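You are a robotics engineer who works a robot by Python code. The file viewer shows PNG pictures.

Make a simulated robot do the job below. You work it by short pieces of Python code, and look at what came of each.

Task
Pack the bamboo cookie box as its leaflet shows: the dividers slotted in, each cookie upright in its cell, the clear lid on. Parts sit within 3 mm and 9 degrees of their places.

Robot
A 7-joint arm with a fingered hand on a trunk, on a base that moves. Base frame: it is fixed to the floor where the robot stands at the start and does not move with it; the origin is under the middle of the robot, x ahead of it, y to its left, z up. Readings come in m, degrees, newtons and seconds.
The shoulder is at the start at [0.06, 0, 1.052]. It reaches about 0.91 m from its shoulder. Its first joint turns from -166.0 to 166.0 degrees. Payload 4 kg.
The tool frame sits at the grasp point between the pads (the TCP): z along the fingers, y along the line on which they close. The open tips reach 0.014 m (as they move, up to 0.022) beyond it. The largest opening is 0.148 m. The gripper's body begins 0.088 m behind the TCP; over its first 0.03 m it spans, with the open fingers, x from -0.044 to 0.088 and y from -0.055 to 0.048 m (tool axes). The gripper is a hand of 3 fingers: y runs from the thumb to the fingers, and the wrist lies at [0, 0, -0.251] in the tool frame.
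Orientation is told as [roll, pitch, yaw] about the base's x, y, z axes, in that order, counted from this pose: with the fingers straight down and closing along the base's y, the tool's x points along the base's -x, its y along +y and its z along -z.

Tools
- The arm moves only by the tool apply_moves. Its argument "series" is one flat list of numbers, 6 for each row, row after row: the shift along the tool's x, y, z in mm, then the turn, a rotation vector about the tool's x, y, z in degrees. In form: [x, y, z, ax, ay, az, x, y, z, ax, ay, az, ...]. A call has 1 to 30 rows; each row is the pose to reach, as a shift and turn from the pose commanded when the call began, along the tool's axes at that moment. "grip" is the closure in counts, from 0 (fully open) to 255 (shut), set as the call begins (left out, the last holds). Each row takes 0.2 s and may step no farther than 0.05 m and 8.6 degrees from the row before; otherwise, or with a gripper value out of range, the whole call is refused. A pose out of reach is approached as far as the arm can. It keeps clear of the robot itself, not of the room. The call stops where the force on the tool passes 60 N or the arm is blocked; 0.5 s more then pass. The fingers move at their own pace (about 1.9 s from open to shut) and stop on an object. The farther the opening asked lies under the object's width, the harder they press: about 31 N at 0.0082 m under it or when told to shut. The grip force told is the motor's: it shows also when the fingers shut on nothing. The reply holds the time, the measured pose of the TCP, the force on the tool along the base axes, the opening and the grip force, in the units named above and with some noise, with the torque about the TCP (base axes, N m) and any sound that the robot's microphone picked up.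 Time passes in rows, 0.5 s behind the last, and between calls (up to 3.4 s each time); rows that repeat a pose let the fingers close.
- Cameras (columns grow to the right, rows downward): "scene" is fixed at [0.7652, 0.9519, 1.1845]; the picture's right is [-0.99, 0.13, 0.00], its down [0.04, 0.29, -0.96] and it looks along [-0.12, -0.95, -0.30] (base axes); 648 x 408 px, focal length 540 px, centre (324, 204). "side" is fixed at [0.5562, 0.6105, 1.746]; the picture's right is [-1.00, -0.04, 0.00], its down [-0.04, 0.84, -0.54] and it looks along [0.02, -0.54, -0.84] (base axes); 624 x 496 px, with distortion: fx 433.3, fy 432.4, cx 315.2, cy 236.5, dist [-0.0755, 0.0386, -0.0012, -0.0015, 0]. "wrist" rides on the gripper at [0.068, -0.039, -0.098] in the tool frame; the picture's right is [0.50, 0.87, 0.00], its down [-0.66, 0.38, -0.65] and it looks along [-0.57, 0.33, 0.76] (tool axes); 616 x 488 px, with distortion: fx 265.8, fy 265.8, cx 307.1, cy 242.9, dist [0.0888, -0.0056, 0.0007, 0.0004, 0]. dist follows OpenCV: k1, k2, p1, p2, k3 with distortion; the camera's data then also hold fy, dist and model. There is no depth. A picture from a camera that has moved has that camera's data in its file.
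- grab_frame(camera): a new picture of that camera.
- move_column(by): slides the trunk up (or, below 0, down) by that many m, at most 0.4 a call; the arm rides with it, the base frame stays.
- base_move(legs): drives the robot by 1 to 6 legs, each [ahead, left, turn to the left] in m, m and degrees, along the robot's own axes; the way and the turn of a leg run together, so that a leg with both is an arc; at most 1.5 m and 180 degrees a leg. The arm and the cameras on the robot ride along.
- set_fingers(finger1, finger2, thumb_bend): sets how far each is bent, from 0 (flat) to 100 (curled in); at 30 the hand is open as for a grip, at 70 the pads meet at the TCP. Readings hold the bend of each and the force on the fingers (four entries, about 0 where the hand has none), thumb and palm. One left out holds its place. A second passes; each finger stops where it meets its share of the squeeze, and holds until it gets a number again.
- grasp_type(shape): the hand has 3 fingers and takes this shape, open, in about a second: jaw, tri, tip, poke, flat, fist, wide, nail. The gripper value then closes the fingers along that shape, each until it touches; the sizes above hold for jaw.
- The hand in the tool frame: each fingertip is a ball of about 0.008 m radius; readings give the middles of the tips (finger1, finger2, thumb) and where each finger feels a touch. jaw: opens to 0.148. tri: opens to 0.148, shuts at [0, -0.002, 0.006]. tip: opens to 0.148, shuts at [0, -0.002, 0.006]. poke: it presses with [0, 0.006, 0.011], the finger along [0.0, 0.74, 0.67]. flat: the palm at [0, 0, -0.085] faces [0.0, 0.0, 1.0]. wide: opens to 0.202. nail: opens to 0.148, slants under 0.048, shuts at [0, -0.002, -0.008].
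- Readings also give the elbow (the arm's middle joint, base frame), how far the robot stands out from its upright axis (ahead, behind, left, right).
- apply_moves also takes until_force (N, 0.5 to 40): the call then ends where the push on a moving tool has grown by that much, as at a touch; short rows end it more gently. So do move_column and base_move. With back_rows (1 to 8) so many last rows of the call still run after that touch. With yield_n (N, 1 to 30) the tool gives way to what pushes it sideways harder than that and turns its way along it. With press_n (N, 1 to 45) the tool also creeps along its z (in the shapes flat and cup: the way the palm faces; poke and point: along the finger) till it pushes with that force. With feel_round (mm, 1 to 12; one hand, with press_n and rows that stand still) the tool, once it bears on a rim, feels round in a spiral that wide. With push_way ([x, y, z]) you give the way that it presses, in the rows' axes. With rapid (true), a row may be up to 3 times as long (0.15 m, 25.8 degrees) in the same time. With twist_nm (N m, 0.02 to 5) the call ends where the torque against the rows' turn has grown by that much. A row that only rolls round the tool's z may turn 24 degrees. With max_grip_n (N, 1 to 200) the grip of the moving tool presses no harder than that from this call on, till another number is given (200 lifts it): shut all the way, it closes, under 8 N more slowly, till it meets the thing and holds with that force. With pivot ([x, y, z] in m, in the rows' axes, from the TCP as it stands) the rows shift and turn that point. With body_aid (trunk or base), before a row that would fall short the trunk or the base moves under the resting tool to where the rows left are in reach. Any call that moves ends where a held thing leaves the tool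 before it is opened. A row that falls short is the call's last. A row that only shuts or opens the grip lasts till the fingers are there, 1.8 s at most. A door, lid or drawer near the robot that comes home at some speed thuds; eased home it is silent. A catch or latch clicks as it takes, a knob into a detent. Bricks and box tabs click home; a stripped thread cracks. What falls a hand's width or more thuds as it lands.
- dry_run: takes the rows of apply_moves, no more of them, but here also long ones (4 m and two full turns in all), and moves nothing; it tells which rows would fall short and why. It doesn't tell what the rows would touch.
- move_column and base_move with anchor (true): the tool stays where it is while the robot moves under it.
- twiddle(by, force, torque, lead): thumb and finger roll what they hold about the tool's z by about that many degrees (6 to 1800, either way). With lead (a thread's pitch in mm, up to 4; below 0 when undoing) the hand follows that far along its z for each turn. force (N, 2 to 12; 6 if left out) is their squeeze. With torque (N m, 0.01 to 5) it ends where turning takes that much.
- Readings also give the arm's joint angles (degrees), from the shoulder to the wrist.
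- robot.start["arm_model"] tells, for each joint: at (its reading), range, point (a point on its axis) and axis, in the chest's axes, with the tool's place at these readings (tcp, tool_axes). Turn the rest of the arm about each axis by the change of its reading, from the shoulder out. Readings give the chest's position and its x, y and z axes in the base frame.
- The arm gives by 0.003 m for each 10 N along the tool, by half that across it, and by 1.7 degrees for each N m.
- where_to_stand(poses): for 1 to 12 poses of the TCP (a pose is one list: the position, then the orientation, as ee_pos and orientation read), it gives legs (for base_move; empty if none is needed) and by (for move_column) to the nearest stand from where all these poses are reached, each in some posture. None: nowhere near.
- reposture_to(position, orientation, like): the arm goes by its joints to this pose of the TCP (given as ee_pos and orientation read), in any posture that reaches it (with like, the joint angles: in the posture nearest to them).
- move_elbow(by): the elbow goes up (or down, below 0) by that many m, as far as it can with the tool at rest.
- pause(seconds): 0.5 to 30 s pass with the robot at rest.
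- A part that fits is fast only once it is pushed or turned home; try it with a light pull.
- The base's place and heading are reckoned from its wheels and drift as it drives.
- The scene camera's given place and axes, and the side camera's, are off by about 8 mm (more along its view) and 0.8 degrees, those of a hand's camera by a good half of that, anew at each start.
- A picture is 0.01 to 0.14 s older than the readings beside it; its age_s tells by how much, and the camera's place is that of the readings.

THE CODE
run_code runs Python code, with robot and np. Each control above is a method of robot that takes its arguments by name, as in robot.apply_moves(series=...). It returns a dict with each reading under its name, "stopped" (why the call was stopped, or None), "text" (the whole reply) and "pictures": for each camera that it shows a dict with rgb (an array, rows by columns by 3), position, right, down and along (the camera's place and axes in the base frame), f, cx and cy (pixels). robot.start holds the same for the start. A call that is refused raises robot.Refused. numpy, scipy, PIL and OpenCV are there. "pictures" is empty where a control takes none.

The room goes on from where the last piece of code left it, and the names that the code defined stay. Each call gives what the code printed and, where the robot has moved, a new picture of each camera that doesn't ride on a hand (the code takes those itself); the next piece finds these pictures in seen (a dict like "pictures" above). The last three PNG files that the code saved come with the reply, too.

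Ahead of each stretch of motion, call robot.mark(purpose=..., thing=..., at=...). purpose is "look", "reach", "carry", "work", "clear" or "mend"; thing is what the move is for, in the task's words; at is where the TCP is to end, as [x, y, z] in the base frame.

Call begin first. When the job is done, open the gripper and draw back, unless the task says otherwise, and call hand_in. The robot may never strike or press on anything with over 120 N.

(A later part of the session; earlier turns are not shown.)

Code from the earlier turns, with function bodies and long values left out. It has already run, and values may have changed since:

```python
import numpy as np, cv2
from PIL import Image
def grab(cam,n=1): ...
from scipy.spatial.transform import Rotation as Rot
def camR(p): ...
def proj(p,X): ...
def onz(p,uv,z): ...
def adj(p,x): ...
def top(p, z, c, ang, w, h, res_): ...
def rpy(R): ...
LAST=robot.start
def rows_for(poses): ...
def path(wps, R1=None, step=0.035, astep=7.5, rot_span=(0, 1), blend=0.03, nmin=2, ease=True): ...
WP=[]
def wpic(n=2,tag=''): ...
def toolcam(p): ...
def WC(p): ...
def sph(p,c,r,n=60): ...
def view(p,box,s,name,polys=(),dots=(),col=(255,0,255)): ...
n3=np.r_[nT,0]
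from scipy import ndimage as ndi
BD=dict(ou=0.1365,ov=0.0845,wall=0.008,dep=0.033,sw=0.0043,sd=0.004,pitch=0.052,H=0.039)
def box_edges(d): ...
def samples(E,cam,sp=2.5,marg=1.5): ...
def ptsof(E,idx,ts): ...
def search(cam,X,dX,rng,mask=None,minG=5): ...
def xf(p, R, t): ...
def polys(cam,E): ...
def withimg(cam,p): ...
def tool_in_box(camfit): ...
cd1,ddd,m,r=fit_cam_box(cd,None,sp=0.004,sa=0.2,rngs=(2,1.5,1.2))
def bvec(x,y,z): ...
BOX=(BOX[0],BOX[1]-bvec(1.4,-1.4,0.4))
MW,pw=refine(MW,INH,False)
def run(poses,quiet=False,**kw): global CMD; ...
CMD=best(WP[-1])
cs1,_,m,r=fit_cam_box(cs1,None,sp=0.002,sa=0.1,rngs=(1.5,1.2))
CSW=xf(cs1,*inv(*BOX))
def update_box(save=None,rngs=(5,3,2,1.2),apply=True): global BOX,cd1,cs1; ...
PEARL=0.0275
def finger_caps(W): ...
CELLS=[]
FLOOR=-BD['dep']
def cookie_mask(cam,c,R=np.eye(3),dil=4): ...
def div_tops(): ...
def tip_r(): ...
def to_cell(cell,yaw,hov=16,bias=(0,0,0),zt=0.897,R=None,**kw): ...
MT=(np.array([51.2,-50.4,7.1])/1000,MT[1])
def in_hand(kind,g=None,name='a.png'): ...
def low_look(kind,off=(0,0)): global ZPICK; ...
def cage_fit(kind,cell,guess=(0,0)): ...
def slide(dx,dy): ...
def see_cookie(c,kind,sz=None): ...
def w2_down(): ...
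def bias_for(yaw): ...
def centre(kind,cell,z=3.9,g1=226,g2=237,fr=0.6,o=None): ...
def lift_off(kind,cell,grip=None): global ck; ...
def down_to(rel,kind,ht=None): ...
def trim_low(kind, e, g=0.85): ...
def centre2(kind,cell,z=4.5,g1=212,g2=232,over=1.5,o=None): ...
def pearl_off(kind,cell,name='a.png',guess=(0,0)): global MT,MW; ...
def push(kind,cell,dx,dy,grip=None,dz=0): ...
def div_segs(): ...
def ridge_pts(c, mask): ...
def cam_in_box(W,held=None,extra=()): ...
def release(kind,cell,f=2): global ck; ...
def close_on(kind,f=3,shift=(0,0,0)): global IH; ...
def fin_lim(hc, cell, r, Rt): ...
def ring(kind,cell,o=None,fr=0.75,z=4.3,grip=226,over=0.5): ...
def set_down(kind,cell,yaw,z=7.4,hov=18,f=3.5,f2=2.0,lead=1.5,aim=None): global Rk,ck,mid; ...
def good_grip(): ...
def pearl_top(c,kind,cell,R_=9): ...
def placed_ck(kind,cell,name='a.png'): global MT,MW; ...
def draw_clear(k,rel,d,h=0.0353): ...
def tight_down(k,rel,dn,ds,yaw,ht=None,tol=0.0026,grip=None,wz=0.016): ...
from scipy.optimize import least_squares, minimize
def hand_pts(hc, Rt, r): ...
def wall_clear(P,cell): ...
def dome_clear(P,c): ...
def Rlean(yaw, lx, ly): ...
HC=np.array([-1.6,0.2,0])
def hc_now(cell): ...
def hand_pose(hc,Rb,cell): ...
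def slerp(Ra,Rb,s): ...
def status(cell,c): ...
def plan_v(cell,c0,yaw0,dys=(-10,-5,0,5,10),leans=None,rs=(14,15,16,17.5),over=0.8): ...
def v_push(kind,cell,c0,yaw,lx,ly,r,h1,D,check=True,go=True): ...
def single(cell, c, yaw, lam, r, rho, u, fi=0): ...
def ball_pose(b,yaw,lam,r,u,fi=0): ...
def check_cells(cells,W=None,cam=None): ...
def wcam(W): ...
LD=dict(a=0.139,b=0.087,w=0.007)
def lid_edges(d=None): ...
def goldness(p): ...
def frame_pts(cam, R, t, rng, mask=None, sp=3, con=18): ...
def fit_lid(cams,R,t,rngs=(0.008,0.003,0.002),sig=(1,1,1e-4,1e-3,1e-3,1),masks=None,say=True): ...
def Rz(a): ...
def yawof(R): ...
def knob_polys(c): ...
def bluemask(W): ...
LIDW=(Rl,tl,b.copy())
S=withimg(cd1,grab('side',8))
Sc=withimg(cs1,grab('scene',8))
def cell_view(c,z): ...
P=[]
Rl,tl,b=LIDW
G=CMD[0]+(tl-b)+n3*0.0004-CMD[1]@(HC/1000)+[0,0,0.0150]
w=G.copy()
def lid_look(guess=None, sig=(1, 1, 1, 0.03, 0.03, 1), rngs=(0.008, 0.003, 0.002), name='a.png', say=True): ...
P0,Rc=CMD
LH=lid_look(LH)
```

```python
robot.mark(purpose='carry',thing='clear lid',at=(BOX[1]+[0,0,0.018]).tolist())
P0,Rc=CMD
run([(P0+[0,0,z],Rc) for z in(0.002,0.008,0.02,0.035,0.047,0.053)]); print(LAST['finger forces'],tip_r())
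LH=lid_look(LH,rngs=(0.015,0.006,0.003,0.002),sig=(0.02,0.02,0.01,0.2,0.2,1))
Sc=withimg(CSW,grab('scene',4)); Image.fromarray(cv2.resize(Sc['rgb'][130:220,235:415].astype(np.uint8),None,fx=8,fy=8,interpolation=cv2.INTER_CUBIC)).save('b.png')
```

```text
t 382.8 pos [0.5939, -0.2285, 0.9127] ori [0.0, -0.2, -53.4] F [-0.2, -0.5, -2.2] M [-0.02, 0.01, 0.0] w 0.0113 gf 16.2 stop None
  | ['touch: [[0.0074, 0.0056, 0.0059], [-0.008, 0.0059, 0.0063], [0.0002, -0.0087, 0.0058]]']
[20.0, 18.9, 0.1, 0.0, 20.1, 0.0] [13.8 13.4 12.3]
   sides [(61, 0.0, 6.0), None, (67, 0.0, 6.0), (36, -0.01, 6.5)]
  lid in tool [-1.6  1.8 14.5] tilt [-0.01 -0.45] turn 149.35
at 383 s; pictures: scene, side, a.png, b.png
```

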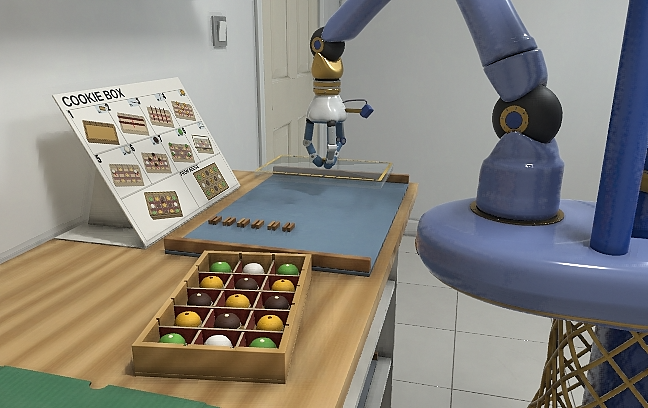

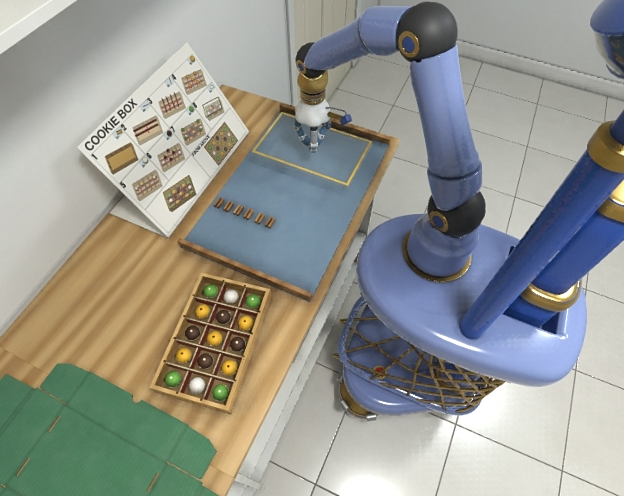

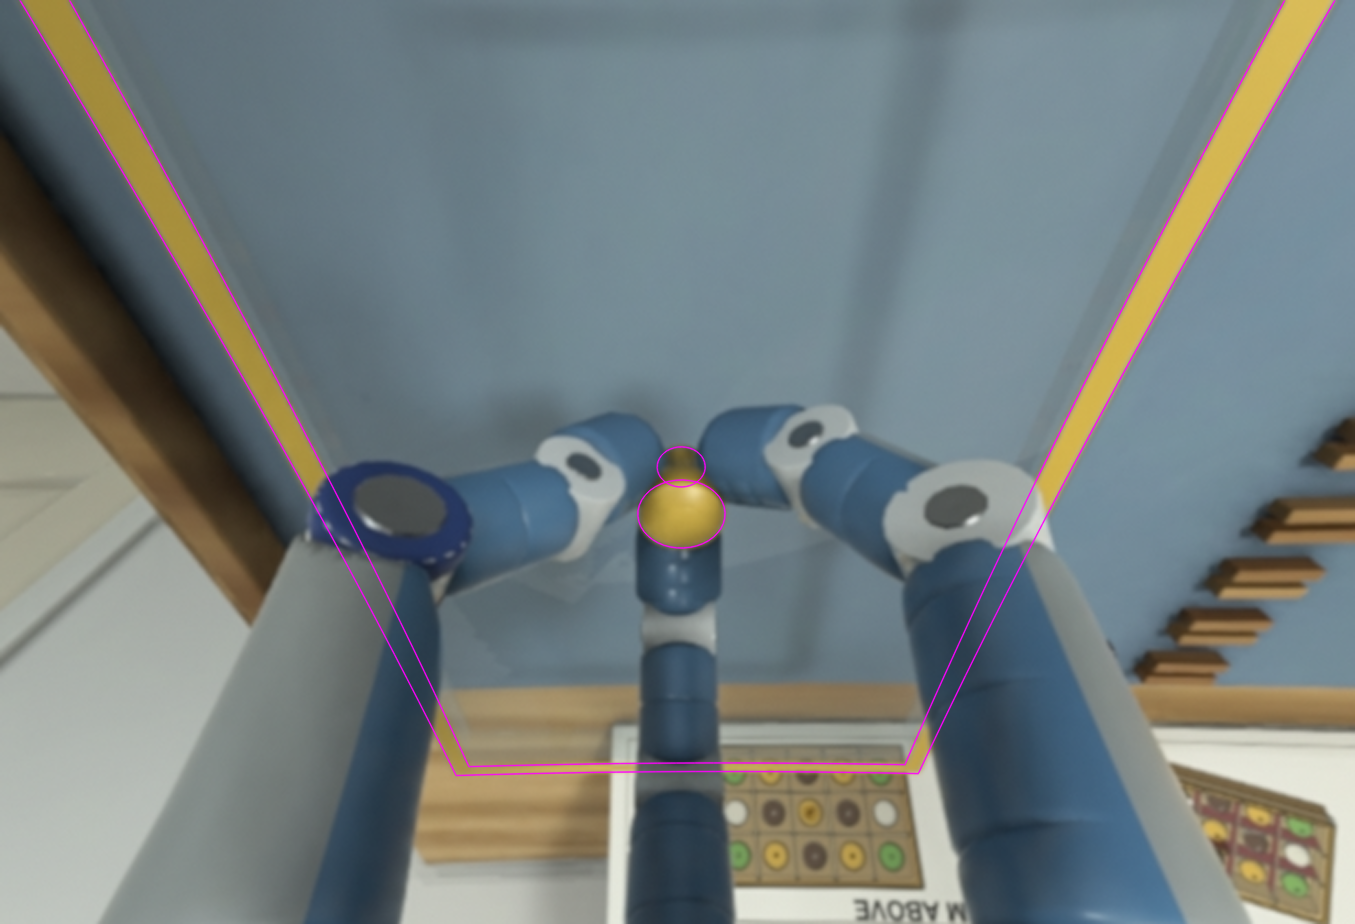

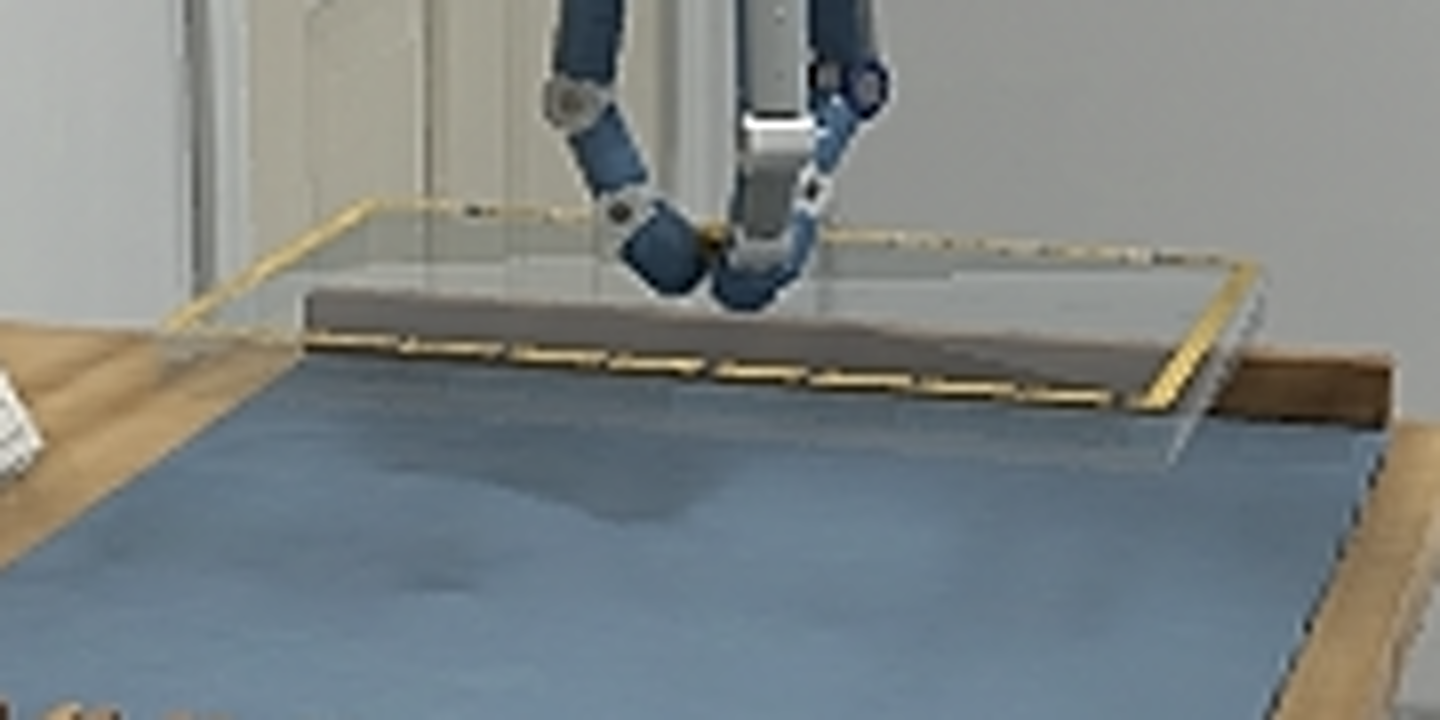

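```python
RLT=Rz(180)
def lid_goal(z,LH):
    R=BOX[0]@RLT@LH[0].T; return BOX[1]+[0,0,z/1000]-R@LH[1],R
G,Rg=lid_goal(29,LH); G=G-bvec(1.5,0.7,0); print(G,rpy(Rg))
robot.mark(purpose='carry',thing='clear lid',at=(G-[0,0,0.026]).tolist())
a=CMD[0].copy(); w1=a+(G-a)*0.2; w1[2]=0.922; w2=G-(G-a)*0.03; w2[2]=0.92
rows=path([w1,w2,G],Rg,step=0.034,astep=6.0,rot_span=(0.04,0.88),blend=0.02); print(len(rows))
d=robot.dry_run(series=rows_for(rows)); print(d['text'][:400])
run(rows); print(LAST['finger forces'])
LH=lid_look(LH,rngs=(0.008,0.003,0.002),sig=(0.004,0.004,0.003,0.1,0.1,1))
```

```text
[0.78234773 0.29854944 0.90084566] [-4.51767266e-01 -8.47763388e-03 -1.32861364e+02]
22
every row is in reach
fingertips at the last pose, as now bent (base frame): [[0.796, 0.303, 0.894], [0.78, 0.286, 0.894], [0.774, 0.307, 0.895]]
t 387.7 pos [0.7814, 0.3006, 0.8969] ori [-0.2, -0.3, -132.7] F [0.5, -0.4, -1.2] M [0.03, 0.0, 0.01] w 0.0113 gf 15.9 stop None
  | ['touch: [[0.0083, 0.0062, 0.0066], [-0.0083, 0.0066, 0.0058], [-0.0003, -0.0089, 0.0071]]']
[22.2, 20.5, 0.0, 0.0, 20.4, 0.0]
   sides [(61, 0.0, 5.9), None, (69, 0.0, 5.8), (41, -0.03, 6.6)]
  lid in tool [-1.5  2.1 14.6] tilt [ 0.13 -0.42] turn 148.92
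at 388 s; pictures: scene, side, a.png
```

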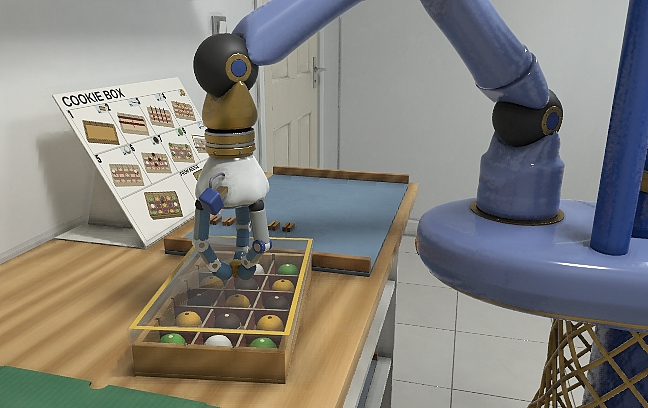

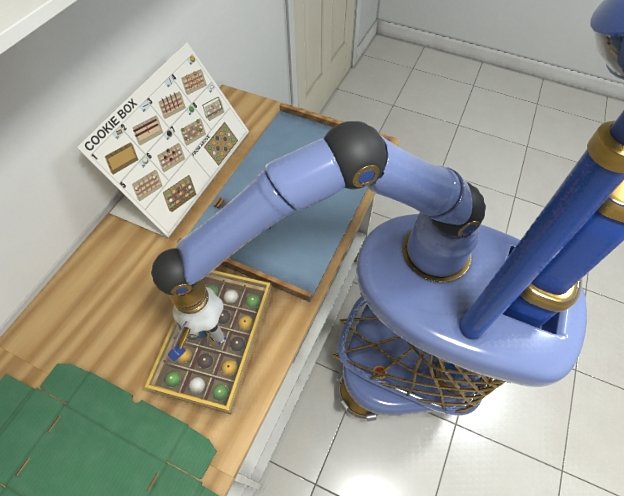

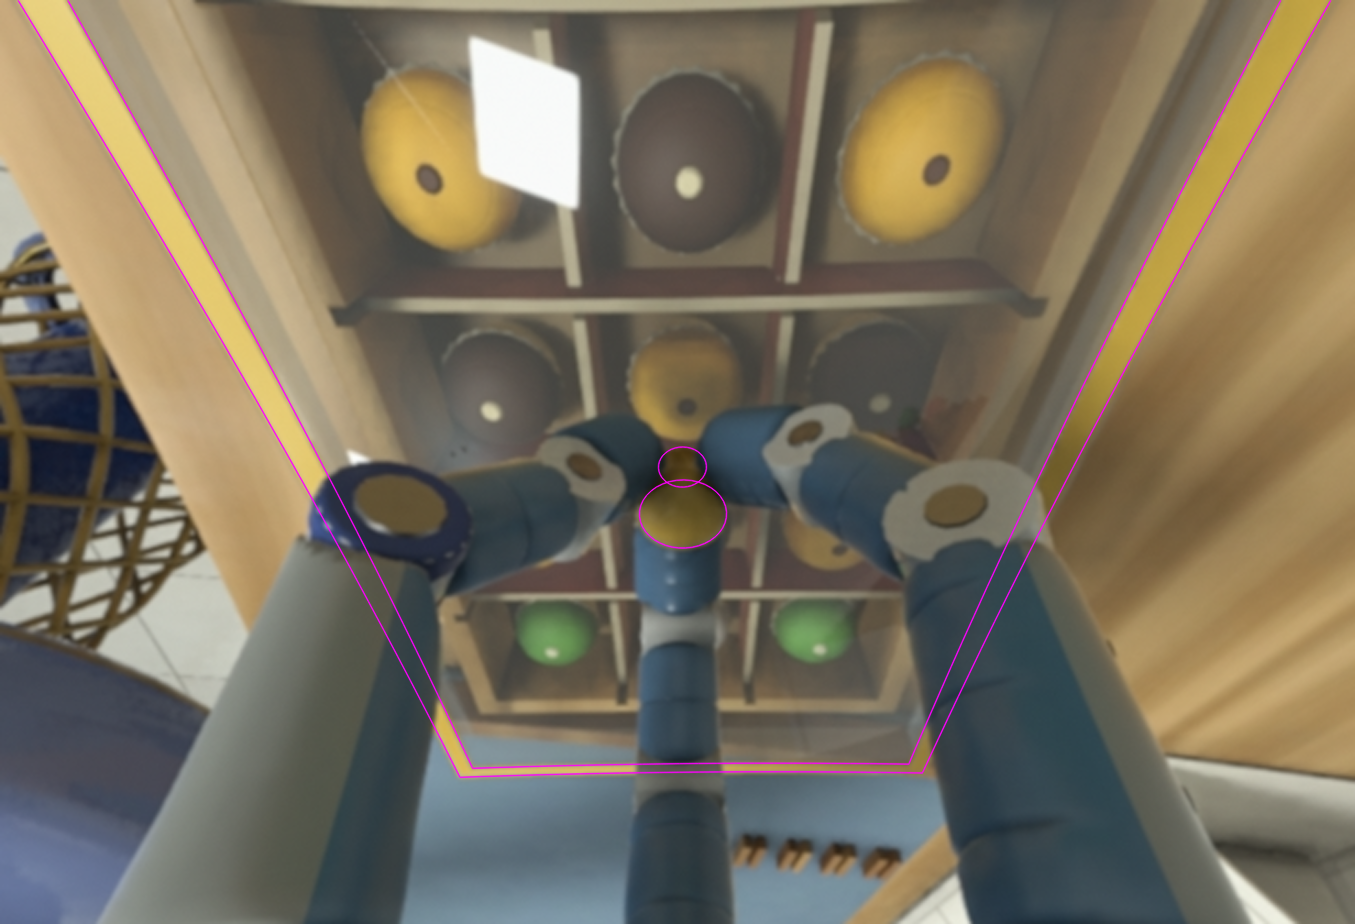

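```python
def lid_mask(ct,LH,z0=-0.018):
    Rq,tq=LH; c=xf(ct,Rq,tq); m=np.zeros(ct['rgb'].shape[:2],np.uint8); a,b=LD['a'],LD['b']
    for o in np.arange(-0.008,0.0045,0.001):
        for z in(np.arange(z0,0.001,0.001) if o>-0.0005 else [0]):
            for s in(-1,1):
                for e in(([s*(b+o),-0.09,z],[s*(b+o),a,z]),([-b,a+o,z],[b,a+o,z])):
                    cv2.polylines(m,[np.round(proj(c,np.linspace(*np.array(e),30))).astype(np.int32)],False,1,2)
    return m>0
def cam_thru(W,LH,z0=0):
    c=xf(WC(W),*BOX); c00=c; t,R=toolcam(W); ct=xf(WC(W),R,t); fm=np.zeros(W['rgb'].shape[:2],np.uint8)
    for a,b,r_ in finger_caps(W):
        P=np.vstack([sph(ct,a,r_+0.002),sph(ct,b if b[2]>-0.06 else a+(b-a)*0.6,r_+0.002)]); cv2.fillConvexPoly(fm,cv2.convexHull(np.round(np.clip(P,-2000,2000)).astype(np.int32)),1)
    fm=(fm>0)|lid_mask(ct,LH,z0)|ndi.binary_dilation(W['rgb'].min(2)>228,iterations=4); fm[205:250,285:335]=True
    mk=fm.copy()
    for k,x,y in CELLS: mk|=cookie_mask(c,np.array([x/1000,y/1000,FLOOR]),dil=4)
    E=box_edges(BD); E=E[(E[:,0,2]==0)&(E[:,1,2]==0)]; x=np.zeros(6)
    for rng in(7,5,3,2,1.5):
        cc=adj(c,x); idx,ts=samples(E,cc,2.0,1.2); X=ptsof(E,idx,ts); dX=E[idx,1]-E[idx,0]; dX/=np.linalg.norm(dX,axis=1,keepdims=True)
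        m,n,ok,g=search(cc,X,dX,rng,mk,minG=4); X,m,n,wt=X[ok],m[ok],n[ok],np.clip(g[ok]/14,0.3,1)
        XD,ND,UD=ridge_pts(cc,fm)
        def dres(cc): return ((onz(cc,UD,XD[0,2])-XD)*ND).sum(1)*1000
        def res(x):
            cc=adj(c,x); r=((proj(cc,X)-m)*n).sum(1)/max(0.5,rng/4); rd=dres(cc)/max(0.5,rng/4)
            return np.r_[np.sign(r)*np.sqrt(np.log1p(r*r))*wt,np.sign(rd)*np.sqrt(np.log1p(rd*rd)),x[:3]/0.003*2,Rot.from_matrix(camR(cc)@camR(c00).T).as_rotvec()/np.radians(0.3)*3]
        x=least_squares(res,x,x_scale=0.001).x
    c=adj(c,x); r=((proj(c,X)-m)*n).sum(1)
    print('  box n %d med %.2f div n %d med %.2f'%(len(r),np.median(np.abs(r)),len(XD),np.median(np.abs(dres(c))))); return c,E
def show(tag,R,t): print('  %s: lid in box'%tag,np.round(t*1000,1),'turn %.2f'%(((np.degrees(np.arctan2(R[1,0],R[0,0])))%360)-180),'slope x,y deg',np.round(-np.degrees(R[:2,2]),2))
def lid_vs_box(save=True):
    global MW,MT,LB,LF
    W=WP[-1]; c,E=cam_thru(W,LH); MW,MT=c,tool_in_box(c); LB=(MT[1]@LH[0],MT[0]+MT[1]@LH[1]); show('wrist',*LB)
    print('  tool-cmd',np.round((MT[0]-BOX[0].T@(CMD[0]-BOX[1]))*1000,1))
    if save: view(c,(0,0,616,400),2.4,'a.png',polys(c,E)+polys(c,div_tops()))
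    S=withimg(cd1,grab('side',4)); Sc=withimg(cs1,grab('scene',4))
    LF=fit_lid([S,Sc],*LB,rngs=(0.004,0.003,0.002),sig=(1,1,1,.1,.1,1)); show('fixed',*LF)
    if save: c=xf(Sc,*LF); view(c,(115,225,330,390),7,'b.png',polys(c,lid_edges()))
lid_vs_box()
```

```text
box n 533 med 0.22 div n 78 med 0.30
  wrist: lid in box [-0.6  2.1 24.7] turn 0.70 slope x,y deg [-0.26 -0.35]
  tool-cmd [ 0.6  3.  -4.2]
   sides [(19, -1.06, 6.2), (22, 0.08, 6.6), (38, 0.32, 6.5), (16, 0.29, 6.8)]
   sides [(21, -0.3, 5.8), (42, -0.1, 6.4), (28, 0.15, 6.3), (17, -0.12, 7.6)]
  fixed: lid in box [-1.5  0.8 24.5] turn 0.76 slope x,y deg [ 0.62 -0.39]
at 388 s; pictures: a.png, b.png
```

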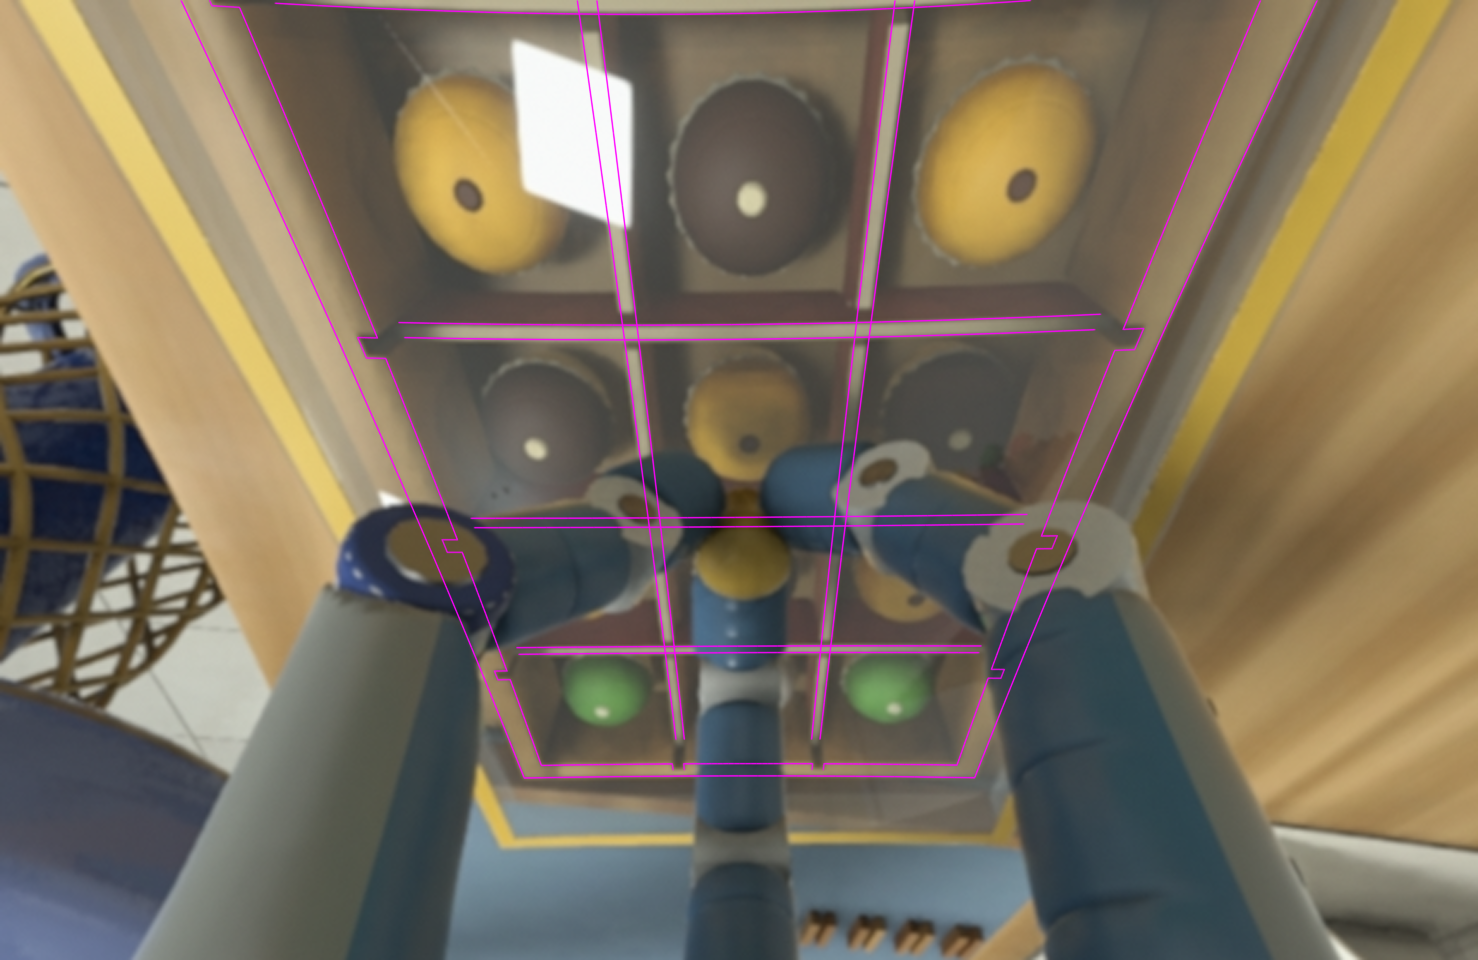

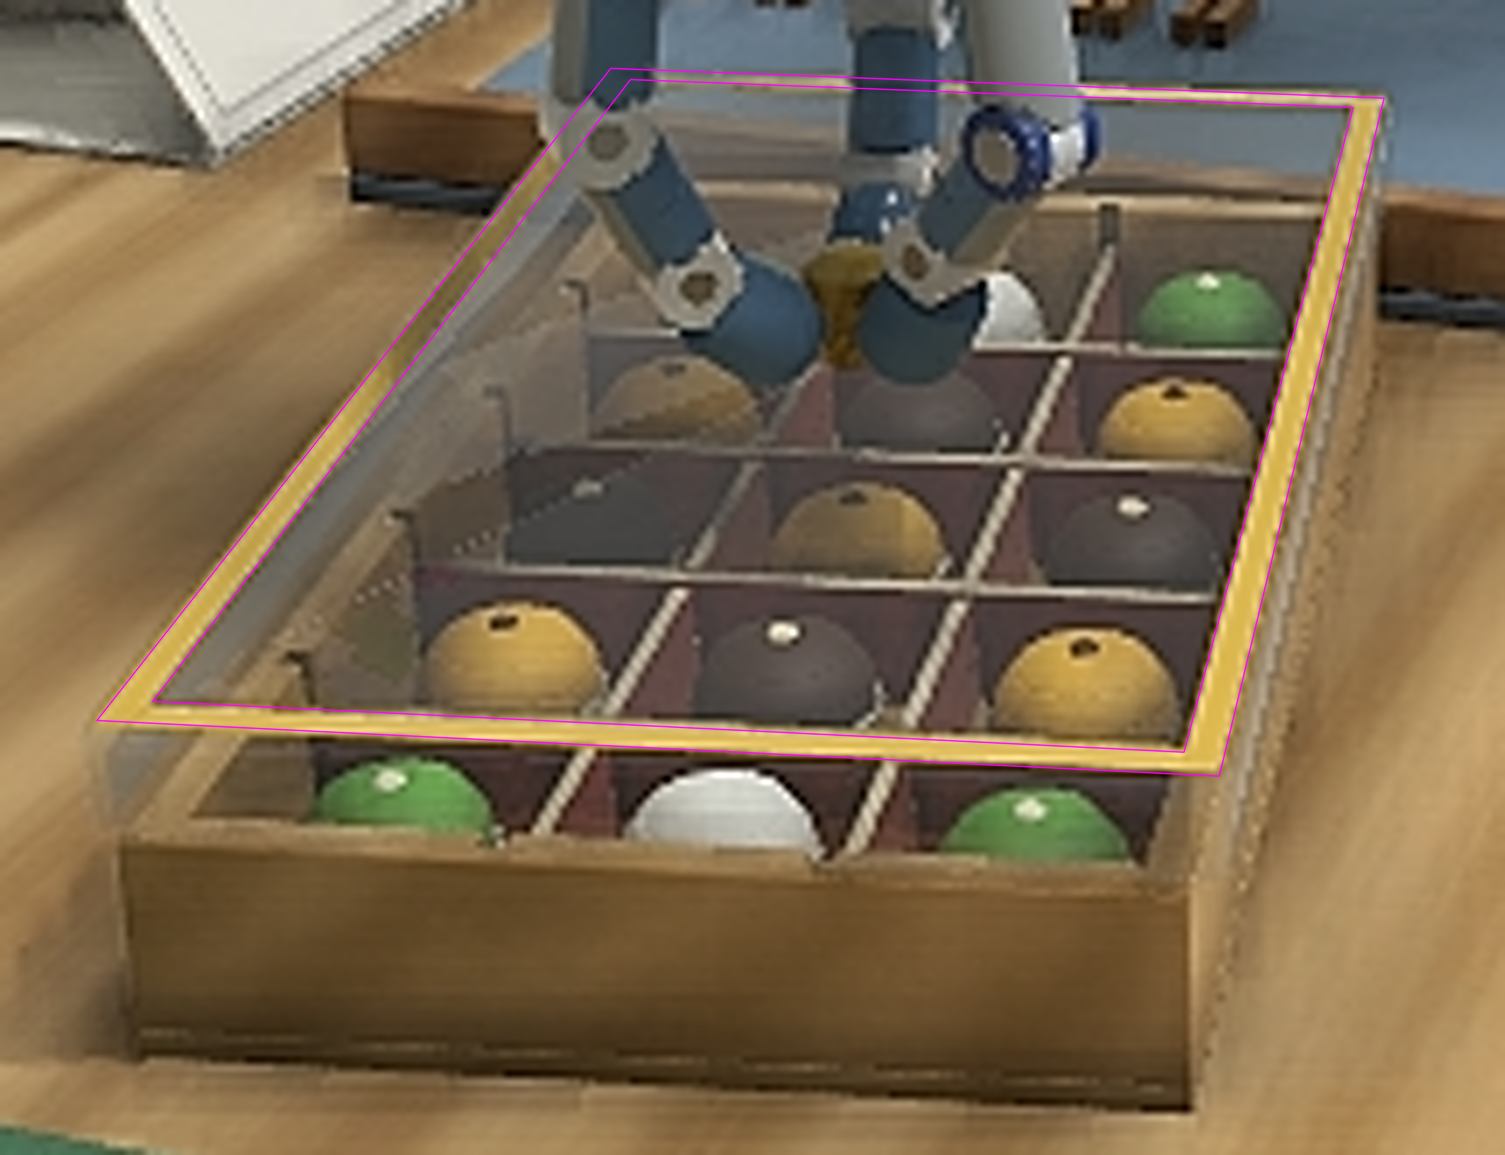

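```python
def lid_rows(dxy,turn,slope,dzs,fr):
    dR=Rot.from_rotvec(np.radians([slope[1],-slope[0],turn])).as_matrix(); P0,Rc=CMD; piv=P0+Rc@LH[1]; rows=[]
    for dz,f in zip(dzs,fr):
        Rw=BOX[0]@slerp(np.eye(3),dR,f)@BOX[0].T; rows.append((piv+bvec(dxy[0]*f,dxy[1]*f,dz)-Rw@Rc@LH[1],Rw@Rc))
    return rows
run(lid_rows((0.8,-1.8),-0.72,(0.1,0.35),(-1.5,-3.4,-4.0),(0.5,0.95,1)))
LH=lid_look(LH,rngs=(0.004,0.003,0.002),sig=(0.004,0.004,0.003,0.1,0.1,1),name=None); lid_vs_box()
```

```text
t 388.4 pos [0.7848, 0.2975, 0.8954] ori [-0.7, 0.3, -133.7] F [-0.2, -0.3, -0.7] M [-0.01, -0.02, 0.0] w 0.0113 gf 16.0 stop None
  | ['touch: [[0.0075, 0.0063, 0.0057], [-0.0087, 0.0058, 0.0056], [-0.0003, -0.0094, 0.0071]]']
   sides [(61, 0.0, 5.9), None, (69, 0.0, 5.8), (41, -0.03, 6.6)]
  lid in tool [-1.5  2.  14.6] tilt [ 0.13 -0.42] turn 148.91
  box n 534 med 0.21 div n 82 med 0.30
  wrist: lid in box [ 1.   0.  22.6] turn -0.24 slope x,y deg [-0.27  0.17]
  tool-cmd [ 1.5  2.6 -2.3]
   sides [(18, -1.06, 6.3), (22, 0.0, 6.4), (38, 0.29, 6.5), (17, 0.35, 6.8)]
   sides [(21, -0.3, 5.9), (42, -0.13, 6.4), (28, 0.11, 6.3), (16, 0.07, 7.7)]
  fixed: lid in box [ 0.1 -1.2 22.4] turn -0.21 slope x,y deg [0.5  0.11]
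at 388 s; pictures: scene, side, a.png, b.png
```

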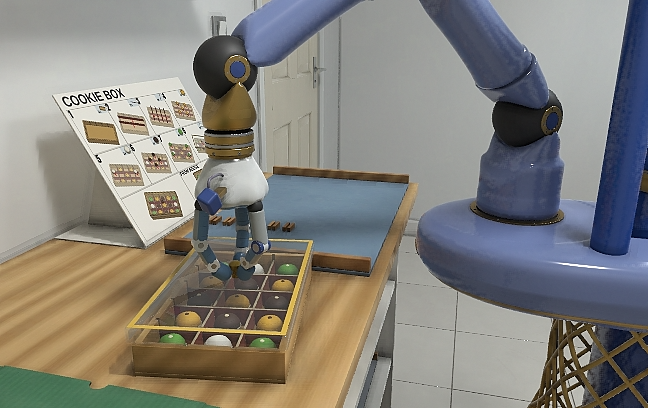

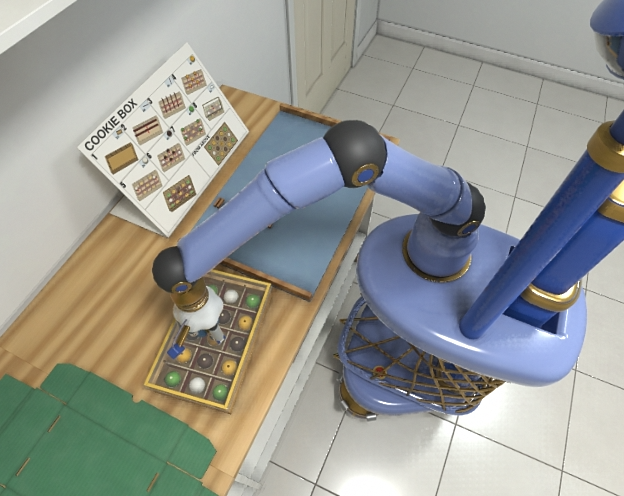

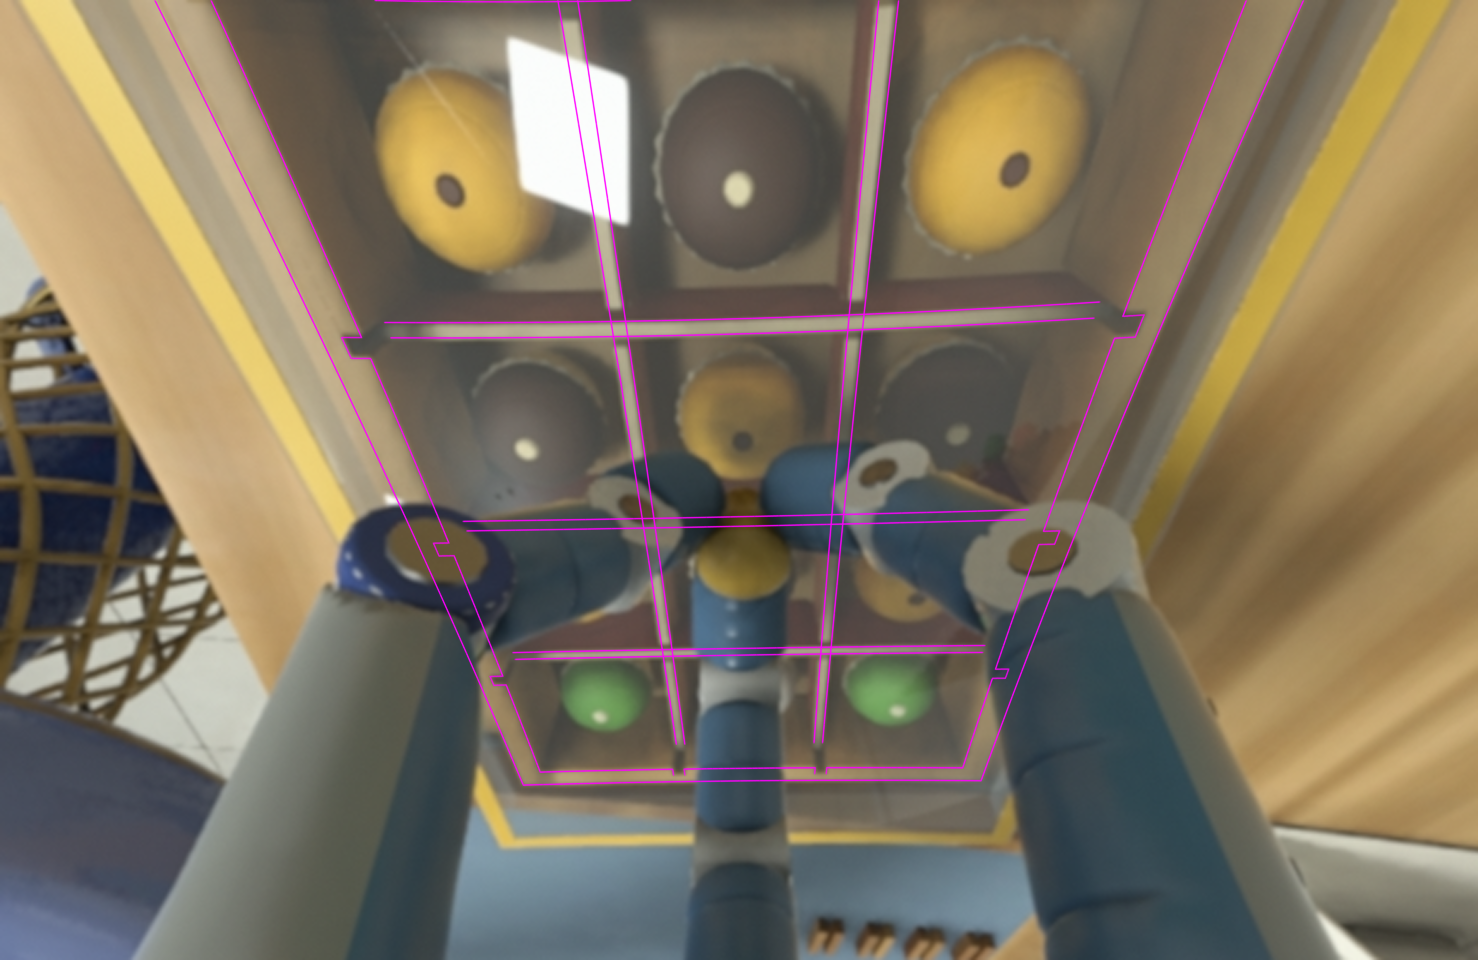

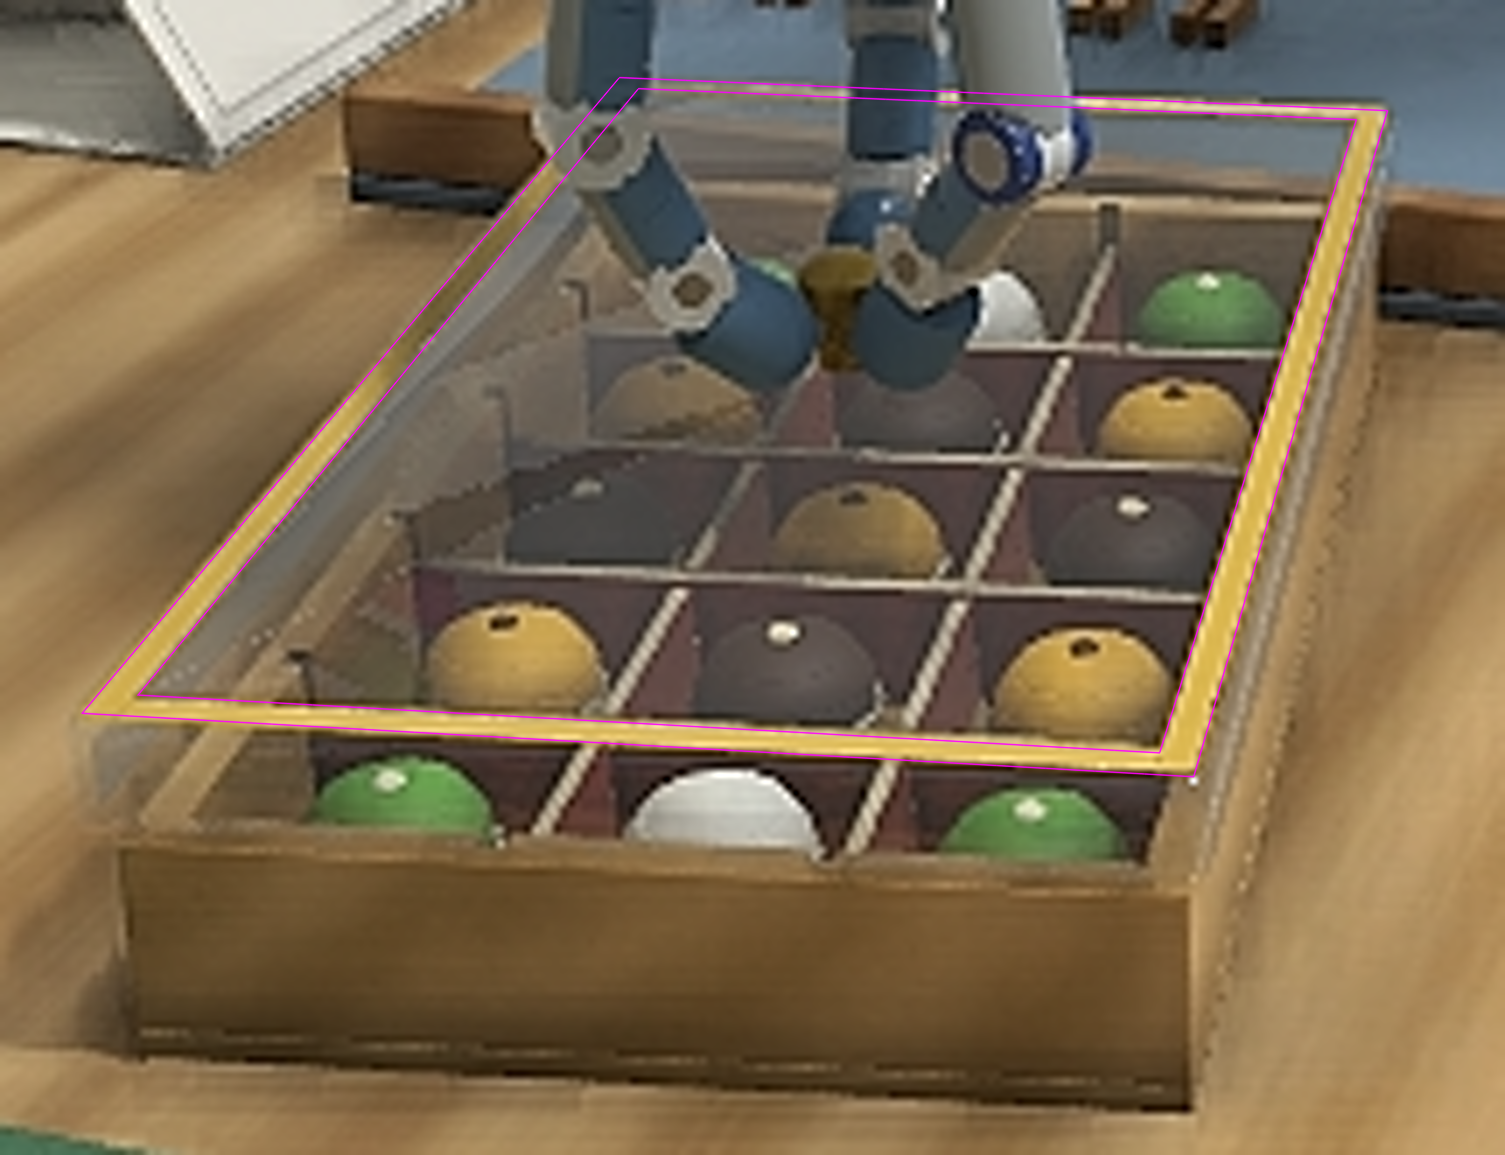

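```python
dzs=[-1.5,-3.2,-5,-7,-9.5,-12,-14.5,-16.5,-18.3,-19.8,-21,-22,-23]
run(lid_rows((-0.6,0.2),0.15,(0.05,-0.1),dzs,[0.6]+[1]*(len(dzs)-1)),until_force=4.5)
LH=lid_look(LH,rngs=(0.004,0.003,0.002),sig=(0.004,0.004,0.003,0.1,0.1,1),name=None); lid_vs_box()
```

```text
t 391.1 pos [0.7831, 0.2965, 0.8781] ori [-0.7, 0.2, -133.7] F [0.0, 0.6, -1.7] M [-0.01, 0.06, 0.01] w 0.0114 gf 16.0 stop stopped in row 11: the force on the tool changed by as much as was asked; the commanded pose now lies on the row's line, as far along as the tool got
  | ['touch: [[0.0082, 0.0061, 0.0055], [-0.008, 0.0047, 0.0066], [-0.0006, -0.0101, 0.006]]']
   sides [(59, -0.0, 5.8), None, (68, -0.0, 6.0), (40, -0.03, 6.7)]
  lid in tool [-2.2  2.4 14.6] tilt [ 0.09 -0.5 ] turn 148.68
  box n 349 med 0.21 div n 91 med 0.20
  wrist: lid in box [ 0.2 -0.8  4.9] turn -0.05 slope x,y deg [-0.08  0.09]
  tool-cmd [ 1.4  2.4 -1.4]
   sides [(18, -0.82, 6.4), (22, 0.02, 6.7), (38, 0.12, 6.9), (17, 0.28, 6.8)]
   sides [(22, -0.18, 5.8), (42, -0.23, 6.3), (29, 0.15, 6.5), (13, -0.25, 7.8)]
  fixed: lid in box [-0.4 -1.8  4.8] turn 0.01 slope x,y deg [ 0.47 -0.14]
at 391 s; pictures: scene, side, a.png, b.png
```

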